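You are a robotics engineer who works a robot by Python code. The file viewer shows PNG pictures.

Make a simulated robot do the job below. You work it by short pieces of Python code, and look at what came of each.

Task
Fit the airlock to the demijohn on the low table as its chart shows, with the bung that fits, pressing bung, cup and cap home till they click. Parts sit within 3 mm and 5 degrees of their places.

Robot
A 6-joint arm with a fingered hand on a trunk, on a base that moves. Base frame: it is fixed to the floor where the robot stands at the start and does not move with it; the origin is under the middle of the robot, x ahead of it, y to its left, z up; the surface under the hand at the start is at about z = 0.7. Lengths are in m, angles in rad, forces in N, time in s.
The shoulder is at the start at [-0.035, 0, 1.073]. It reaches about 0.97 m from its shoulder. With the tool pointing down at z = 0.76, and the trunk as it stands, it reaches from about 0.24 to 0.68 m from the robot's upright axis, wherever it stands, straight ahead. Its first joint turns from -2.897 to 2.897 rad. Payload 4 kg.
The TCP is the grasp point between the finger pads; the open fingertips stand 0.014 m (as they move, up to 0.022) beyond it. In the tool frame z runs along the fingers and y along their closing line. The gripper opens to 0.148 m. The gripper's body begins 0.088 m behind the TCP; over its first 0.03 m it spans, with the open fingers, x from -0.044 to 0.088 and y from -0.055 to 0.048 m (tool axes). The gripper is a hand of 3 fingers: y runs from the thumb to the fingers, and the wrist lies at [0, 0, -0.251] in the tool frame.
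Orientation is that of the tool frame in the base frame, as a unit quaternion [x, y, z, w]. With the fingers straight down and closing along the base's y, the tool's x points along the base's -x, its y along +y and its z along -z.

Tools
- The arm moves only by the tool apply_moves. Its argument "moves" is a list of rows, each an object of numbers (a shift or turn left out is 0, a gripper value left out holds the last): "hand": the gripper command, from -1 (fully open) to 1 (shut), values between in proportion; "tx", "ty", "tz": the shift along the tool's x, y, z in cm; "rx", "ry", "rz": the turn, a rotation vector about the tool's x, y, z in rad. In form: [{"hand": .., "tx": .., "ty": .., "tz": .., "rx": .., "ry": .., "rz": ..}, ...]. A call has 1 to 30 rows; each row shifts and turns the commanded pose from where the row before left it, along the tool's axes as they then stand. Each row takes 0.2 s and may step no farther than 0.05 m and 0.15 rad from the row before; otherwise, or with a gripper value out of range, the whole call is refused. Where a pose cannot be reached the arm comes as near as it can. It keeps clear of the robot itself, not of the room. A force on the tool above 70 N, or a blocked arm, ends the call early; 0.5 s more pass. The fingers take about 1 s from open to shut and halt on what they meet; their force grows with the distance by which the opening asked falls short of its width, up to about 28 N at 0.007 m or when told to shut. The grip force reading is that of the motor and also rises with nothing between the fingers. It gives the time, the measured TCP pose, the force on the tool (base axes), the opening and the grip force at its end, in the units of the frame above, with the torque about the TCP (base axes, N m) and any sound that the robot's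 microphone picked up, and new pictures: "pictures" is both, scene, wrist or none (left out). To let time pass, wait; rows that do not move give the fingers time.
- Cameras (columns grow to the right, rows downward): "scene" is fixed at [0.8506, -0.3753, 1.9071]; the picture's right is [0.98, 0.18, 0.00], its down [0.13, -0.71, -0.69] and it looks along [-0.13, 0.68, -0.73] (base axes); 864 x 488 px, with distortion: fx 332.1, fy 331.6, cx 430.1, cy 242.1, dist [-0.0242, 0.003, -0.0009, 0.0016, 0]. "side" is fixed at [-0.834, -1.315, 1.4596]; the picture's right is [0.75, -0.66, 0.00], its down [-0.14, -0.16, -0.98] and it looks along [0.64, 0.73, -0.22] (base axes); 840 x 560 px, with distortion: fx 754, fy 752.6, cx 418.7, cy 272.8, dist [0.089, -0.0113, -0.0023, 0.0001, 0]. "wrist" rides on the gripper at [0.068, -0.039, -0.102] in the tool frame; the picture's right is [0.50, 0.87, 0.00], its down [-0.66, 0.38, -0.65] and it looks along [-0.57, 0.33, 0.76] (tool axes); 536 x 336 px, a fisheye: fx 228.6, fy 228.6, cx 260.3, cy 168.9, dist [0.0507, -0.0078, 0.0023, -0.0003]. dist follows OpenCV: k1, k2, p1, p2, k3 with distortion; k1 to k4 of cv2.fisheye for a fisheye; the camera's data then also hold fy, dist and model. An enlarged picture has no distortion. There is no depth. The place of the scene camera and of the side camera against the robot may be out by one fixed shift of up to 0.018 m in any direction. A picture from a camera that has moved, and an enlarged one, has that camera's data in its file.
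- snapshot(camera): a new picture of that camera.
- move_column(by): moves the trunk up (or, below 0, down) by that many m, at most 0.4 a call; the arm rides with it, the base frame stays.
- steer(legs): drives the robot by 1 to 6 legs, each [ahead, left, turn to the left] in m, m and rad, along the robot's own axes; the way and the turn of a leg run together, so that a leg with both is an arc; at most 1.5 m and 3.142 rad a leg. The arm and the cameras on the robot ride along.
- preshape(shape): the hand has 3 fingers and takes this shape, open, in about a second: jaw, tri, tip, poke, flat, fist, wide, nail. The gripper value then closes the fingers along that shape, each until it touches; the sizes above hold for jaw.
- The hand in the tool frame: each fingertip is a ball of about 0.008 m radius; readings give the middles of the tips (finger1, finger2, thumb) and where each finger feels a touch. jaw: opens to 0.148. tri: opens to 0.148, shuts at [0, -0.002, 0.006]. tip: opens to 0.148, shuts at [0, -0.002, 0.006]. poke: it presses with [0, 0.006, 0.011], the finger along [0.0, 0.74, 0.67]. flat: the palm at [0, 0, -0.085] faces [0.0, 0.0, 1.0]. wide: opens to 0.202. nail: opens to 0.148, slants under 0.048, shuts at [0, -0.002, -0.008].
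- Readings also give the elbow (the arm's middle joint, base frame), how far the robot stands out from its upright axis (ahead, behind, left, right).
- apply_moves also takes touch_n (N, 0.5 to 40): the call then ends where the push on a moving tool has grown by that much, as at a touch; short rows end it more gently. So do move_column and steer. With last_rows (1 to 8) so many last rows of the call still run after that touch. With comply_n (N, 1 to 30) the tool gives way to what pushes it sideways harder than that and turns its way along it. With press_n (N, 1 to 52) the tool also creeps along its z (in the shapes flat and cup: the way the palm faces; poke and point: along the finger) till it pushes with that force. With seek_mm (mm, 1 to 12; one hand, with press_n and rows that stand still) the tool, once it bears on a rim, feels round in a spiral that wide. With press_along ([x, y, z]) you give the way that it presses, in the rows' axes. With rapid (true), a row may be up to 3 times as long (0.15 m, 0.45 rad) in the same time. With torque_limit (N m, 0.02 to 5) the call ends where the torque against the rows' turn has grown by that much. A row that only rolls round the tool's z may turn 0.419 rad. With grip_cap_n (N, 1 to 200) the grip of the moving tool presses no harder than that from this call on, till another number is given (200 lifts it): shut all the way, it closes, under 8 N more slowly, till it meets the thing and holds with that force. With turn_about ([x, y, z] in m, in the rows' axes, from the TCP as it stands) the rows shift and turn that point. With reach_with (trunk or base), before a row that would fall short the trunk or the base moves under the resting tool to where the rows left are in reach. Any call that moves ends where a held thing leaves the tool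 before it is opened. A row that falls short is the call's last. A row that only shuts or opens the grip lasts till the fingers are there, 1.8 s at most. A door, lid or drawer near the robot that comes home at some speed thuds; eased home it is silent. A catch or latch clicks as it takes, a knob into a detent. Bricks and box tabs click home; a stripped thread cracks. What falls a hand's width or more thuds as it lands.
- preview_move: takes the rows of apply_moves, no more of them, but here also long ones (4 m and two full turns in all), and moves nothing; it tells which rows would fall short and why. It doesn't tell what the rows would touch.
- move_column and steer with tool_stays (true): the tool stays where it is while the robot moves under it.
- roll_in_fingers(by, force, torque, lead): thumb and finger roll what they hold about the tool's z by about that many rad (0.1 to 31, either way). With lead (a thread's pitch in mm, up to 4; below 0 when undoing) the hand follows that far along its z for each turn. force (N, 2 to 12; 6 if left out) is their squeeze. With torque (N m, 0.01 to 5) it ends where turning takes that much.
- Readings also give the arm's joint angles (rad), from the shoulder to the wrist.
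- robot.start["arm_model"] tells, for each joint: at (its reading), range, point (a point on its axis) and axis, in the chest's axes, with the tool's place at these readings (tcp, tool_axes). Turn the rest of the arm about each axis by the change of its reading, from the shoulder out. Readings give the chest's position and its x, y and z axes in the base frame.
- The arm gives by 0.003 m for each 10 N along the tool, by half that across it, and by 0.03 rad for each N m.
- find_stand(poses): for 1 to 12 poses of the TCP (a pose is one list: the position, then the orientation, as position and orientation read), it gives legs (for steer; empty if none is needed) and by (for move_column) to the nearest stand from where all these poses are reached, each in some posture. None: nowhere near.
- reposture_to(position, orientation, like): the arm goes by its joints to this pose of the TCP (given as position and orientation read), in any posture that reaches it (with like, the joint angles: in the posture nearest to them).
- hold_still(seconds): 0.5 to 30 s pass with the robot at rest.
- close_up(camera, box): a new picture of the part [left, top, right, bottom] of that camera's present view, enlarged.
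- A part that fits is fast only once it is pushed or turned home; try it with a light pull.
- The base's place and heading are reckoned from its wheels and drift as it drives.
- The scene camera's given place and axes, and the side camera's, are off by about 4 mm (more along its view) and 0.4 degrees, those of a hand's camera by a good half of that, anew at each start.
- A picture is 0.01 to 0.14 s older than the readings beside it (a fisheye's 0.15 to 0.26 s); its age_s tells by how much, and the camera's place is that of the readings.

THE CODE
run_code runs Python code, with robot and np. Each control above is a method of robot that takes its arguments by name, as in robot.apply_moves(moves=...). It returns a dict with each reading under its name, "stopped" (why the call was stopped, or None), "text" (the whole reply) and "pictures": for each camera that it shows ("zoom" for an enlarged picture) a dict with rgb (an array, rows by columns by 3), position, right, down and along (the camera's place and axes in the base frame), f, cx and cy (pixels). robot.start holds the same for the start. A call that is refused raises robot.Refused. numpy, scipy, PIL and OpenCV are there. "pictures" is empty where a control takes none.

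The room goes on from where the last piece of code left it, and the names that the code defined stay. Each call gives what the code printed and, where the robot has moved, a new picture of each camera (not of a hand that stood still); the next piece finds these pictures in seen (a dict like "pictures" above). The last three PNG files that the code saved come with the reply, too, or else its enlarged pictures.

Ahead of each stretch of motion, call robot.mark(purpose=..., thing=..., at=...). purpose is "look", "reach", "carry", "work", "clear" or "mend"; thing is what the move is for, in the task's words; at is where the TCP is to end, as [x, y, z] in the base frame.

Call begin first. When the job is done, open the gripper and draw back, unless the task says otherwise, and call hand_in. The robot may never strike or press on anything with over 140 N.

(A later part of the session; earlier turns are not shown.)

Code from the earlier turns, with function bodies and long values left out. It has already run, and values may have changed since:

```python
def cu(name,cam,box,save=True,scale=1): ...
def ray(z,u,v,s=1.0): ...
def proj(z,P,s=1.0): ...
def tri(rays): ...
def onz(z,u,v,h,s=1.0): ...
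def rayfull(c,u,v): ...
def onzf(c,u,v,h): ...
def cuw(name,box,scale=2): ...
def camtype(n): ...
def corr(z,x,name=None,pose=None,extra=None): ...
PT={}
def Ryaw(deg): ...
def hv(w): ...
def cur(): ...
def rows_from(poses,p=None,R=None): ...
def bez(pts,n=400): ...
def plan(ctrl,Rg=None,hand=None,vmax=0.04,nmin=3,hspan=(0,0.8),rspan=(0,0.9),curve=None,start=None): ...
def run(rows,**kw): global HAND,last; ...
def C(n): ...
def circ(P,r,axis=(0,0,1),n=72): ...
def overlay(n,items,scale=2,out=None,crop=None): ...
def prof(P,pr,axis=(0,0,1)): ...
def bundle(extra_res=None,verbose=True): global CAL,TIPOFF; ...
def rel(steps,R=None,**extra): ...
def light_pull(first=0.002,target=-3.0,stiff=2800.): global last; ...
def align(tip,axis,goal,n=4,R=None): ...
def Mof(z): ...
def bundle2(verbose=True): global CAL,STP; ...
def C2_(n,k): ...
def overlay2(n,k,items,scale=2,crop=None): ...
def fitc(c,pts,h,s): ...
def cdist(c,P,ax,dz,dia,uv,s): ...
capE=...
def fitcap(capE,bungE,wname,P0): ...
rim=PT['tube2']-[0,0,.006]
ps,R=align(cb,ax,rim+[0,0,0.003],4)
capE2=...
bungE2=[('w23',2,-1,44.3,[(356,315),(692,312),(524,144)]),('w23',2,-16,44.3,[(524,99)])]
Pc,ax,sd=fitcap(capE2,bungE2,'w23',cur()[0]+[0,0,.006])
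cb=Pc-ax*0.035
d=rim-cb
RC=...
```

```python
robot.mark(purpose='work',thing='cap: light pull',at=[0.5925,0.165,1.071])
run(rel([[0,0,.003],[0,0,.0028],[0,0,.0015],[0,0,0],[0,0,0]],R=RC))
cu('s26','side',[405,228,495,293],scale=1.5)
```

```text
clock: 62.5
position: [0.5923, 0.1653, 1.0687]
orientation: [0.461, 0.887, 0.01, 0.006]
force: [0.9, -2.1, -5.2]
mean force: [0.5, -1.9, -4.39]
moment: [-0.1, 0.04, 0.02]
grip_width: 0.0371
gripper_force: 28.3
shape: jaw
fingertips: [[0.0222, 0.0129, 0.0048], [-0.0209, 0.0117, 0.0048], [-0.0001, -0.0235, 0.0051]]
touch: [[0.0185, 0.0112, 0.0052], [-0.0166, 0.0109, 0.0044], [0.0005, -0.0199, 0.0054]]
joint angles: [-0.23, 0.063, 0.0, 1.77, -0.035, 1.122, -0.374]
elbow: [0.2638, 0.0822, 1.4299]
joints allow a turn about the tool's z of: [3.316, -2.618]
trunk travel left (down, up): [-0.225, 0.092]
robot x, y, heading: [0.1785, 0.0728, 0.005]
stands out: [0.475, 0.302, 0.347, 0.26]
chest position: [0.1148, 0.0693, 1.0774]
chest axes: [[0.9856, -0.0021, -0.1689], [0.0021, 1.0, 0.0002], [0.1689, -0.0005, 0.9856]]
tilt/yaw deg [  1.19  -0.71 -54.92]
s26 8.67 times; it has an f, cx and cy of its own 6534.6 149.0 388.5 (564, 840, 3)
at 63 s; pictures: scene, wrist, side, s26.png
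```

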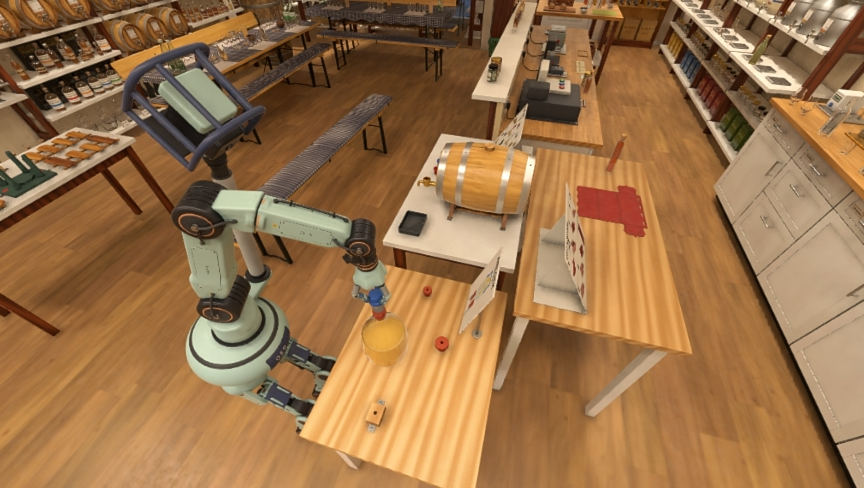

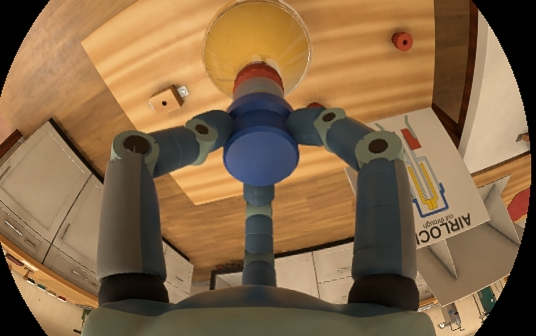

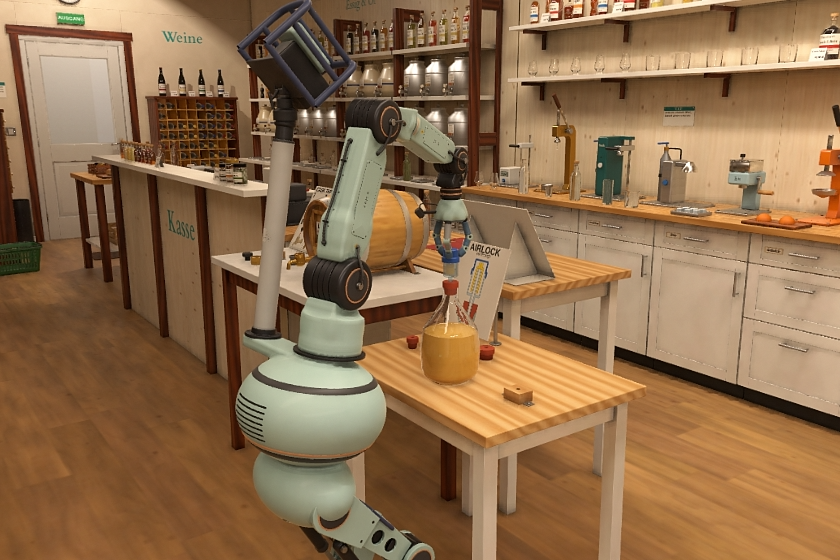

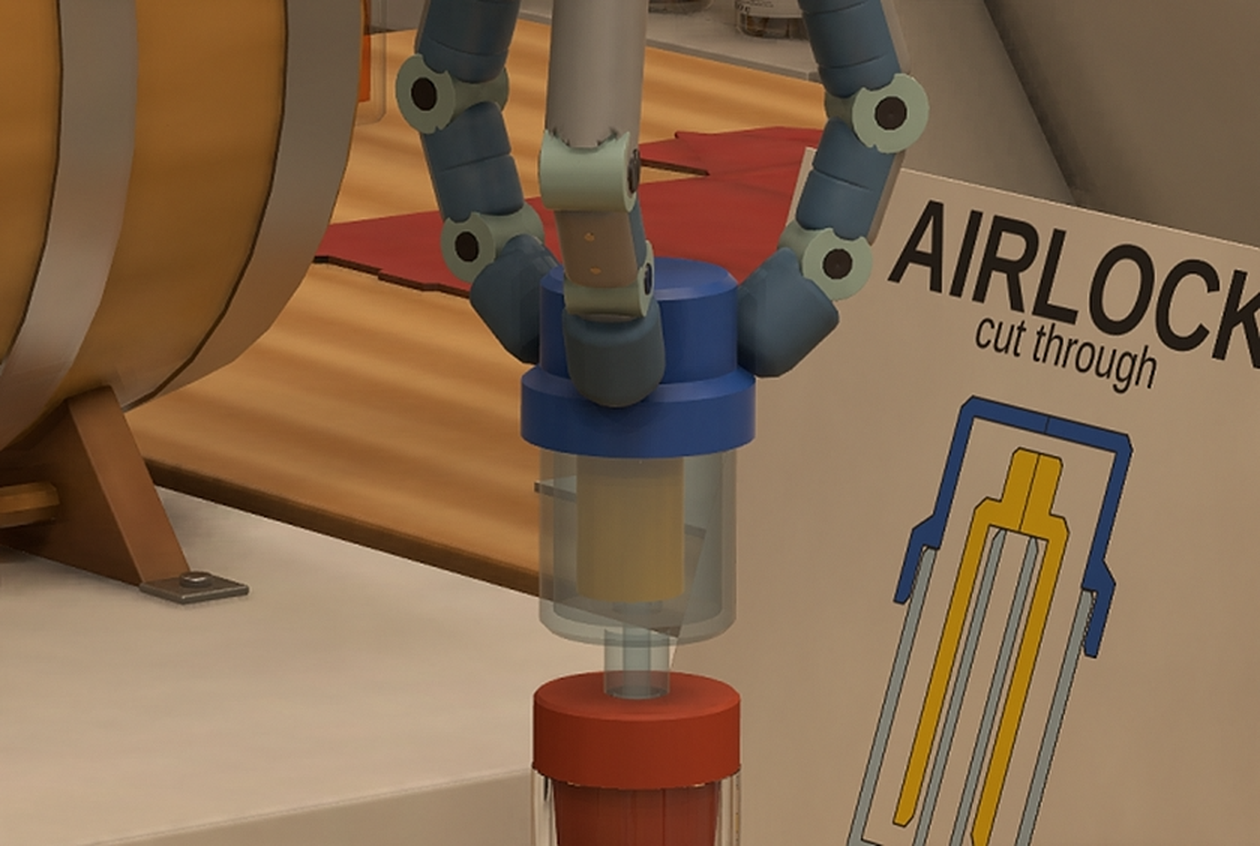

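```python
p,R=cur(); tg=p+np.array([-0.07,-0.015,0.115])
robot.mark(purpose='clear',thing='cap',at=tg.tolist())
HAND=hv(0.07)
ps=plan([p+[0,0,0.07],p+[-0.01,0,0.105],tg],R,-1.0,vmax=0.035,hspan=(0,0.8))
rows=[dict(hand=hv(0.07))]+rows_from(ps); print(robot.preview_move(moves=rows)['text'])
run(rows)
cu('sF','side',[400,235,500,305],scale=1.5)
cu('cF','scene',[335,275,415,330],scale=1.5)
cu('cF2','scene',[300,260,520,450],scale=1.5)
```

```text
every row is in reach
fingertips at the last pose, as now bent (base frame): [[0.519, 0.175, 1.181], [0.543, 0.139, 1.181], [0.502, 0.136, 1.18]]
clock: 65.6
position: [0.5231, 0.1499, 1.1856]
orientation: [0.461, 0.887, 0.012, 0.008]
force: [-0.4, 0.0, -0.3]
moment: [-0.02, -0.04, -0.03]
grip_width: 0.1473
gripper_force: 0.0
shape: jaw
fingertips: [[0.0711, 0.0416, 0.0055], [-0.071, 0.0412, 0.0053], [-0.0003, -0.082, 0.0057]]
joint angles: [-0.244, -0.182, 0.0, 1.731, -0.033, 1.4, -0.37]
elbow: [0.1761, 0.0639, 1.4492]
joints allow a turn about the tool's z of: [3.316, -2.618]
trunk travel left (down, up): [-0.225, 0.092]
robot x, y, heading: [0.1785, 0.0728, 0.005]
stands out: [0.43, 0.302, 0.347, 0.26]
chest position: [0.1145, 0.0695, 1.0774]
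chest axes: [[0.9857, -0.002, -0.1686], [0.0021, 1.0, 0.0], [0.1686, -0.0003, 0.9857]]
tilt/yaw deg [  1.43  -0.95 -54.92]
sF 8.05 times; it has an f, cx and cy of its own 6066.2 168.5 304.6 (564, 840, 3)
cF 8.75 times; it has an f, cx and cy of its own 2906.7 916.8 -288.8 (486, 864, 3)
cF2 2.51 times; it has an f, cx and cy of its own 834.3 484.3 -45.2 (486, 864, 3)
at 66 s; pictures: scene, wrist, side, sF.png, cF.png, cF2.png
```

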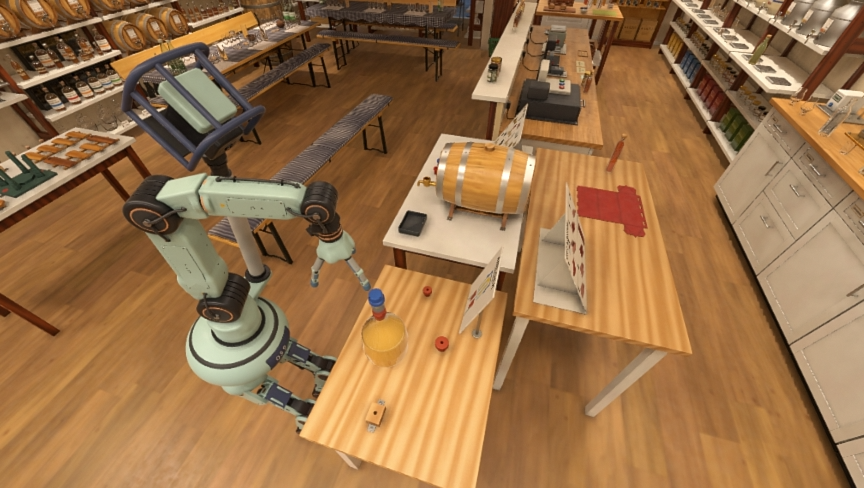

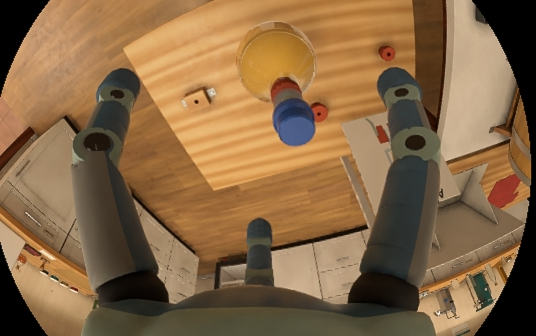

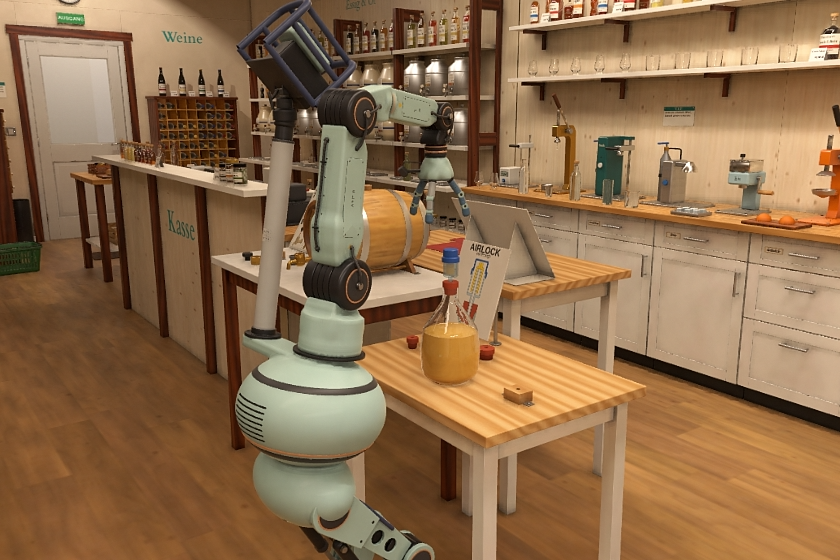

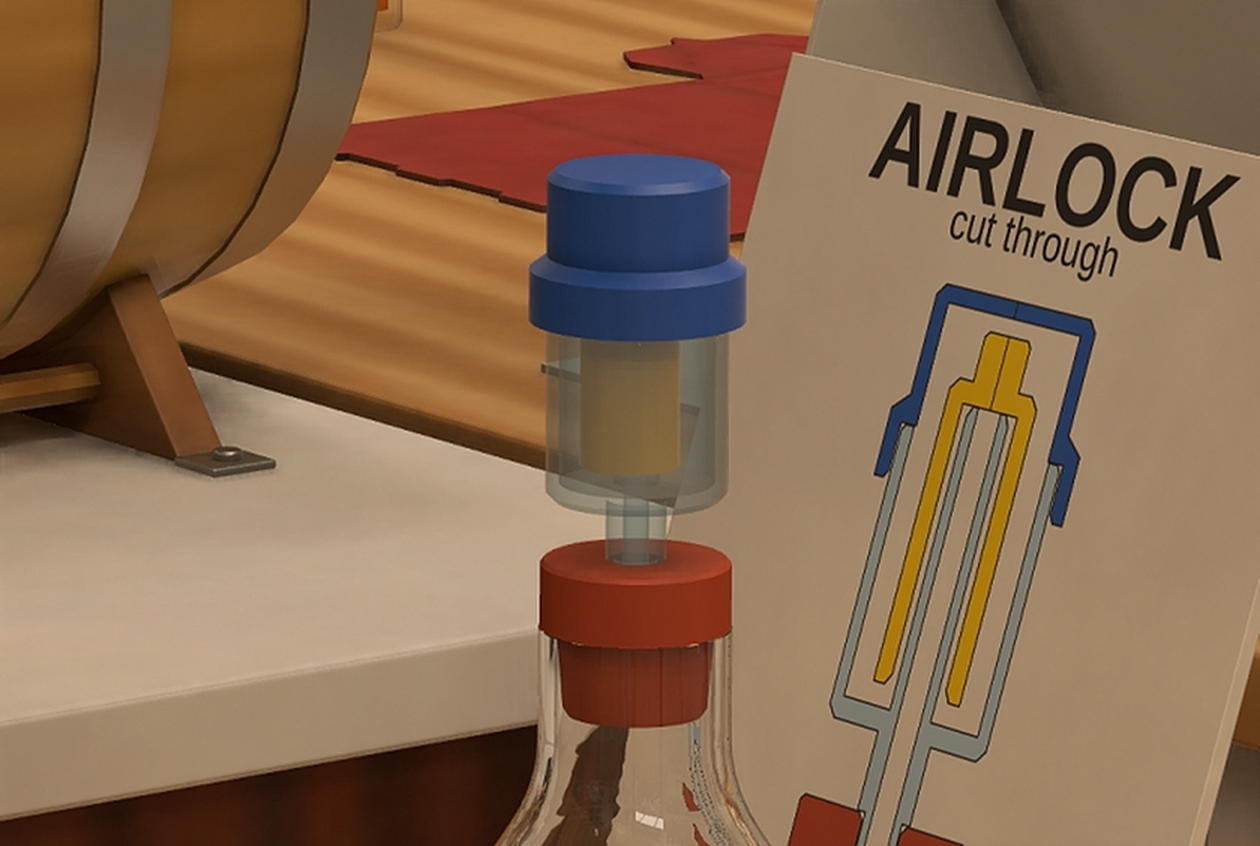

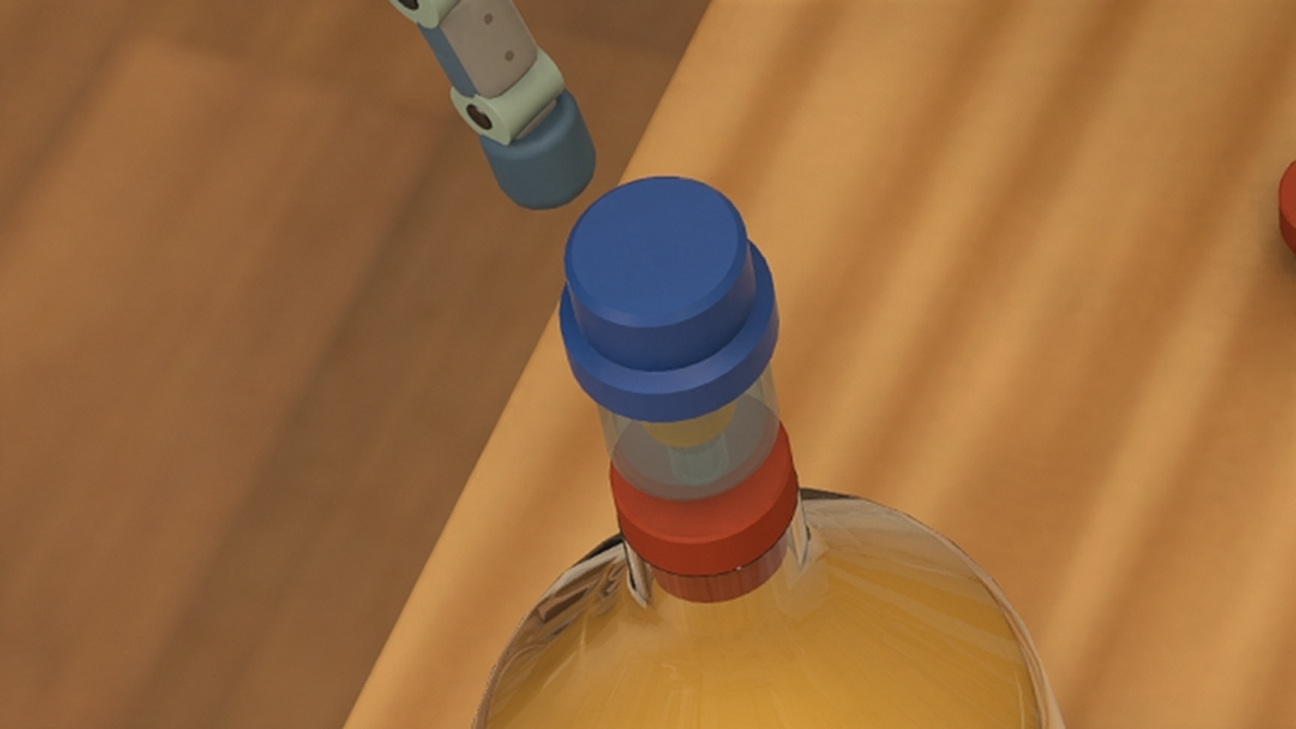

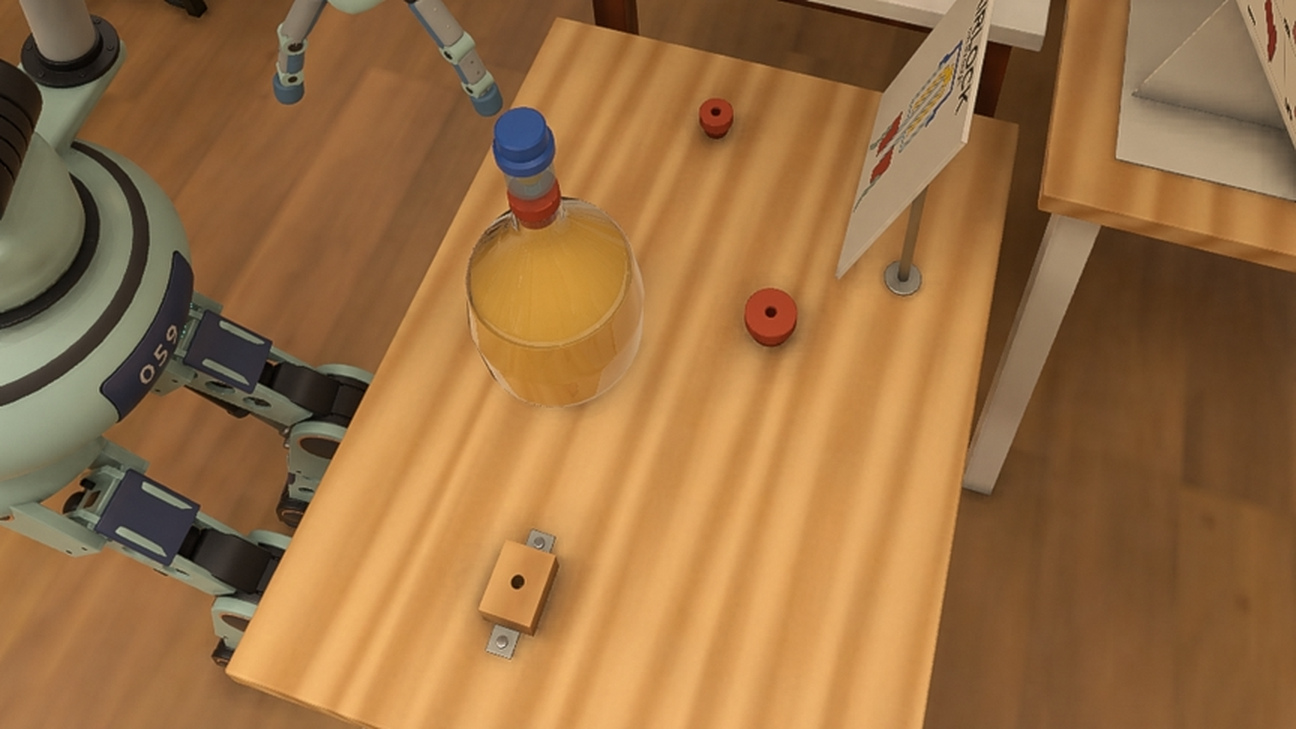

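```python
P,e=tri([ray(C('sF'),638,169,1.5),ray(C('cF'),657,245,1.5)])
N=PT['neck']
print('cap top rel. neck (mm)',((P-N)*1000).round(1),e,' chart: 0,0,',round((915-52)/8.1,1))
print('tube top',((PT['tube2']-N)*1000).round(1),' chart:',round((915-207)/8.1,1))
print('bung top',((PT['hole']-N)*1000).round(1),' chart:',round((915-785)/8.1,1))
print('stack lean deg',np.degrees(np.linalg.norm((P-N)[:2])/(P-N)[2]).round(2))
print('bung hole now vs. before (px)',proj(C('sF'),PT['hole'],1.5))
```

```text
cap top rel. neck (mm) [  0.3   0.4 107.2] [np.float64(0.2), np.float64(0.2)]  chart: 0,0, 106.5
tube top [ 0.1  0.3 87.7]  chart: 87.4
bung top [-0.2  0.2 15.7]  chart: 16.0
stack lean deg 0.24
bung hole now vs. before (px) [635.9112966  559.14695221]
at 66 s; pictures: none, as the robot has not moved
```

Request:
hand_in()

```text
Handed in.
```

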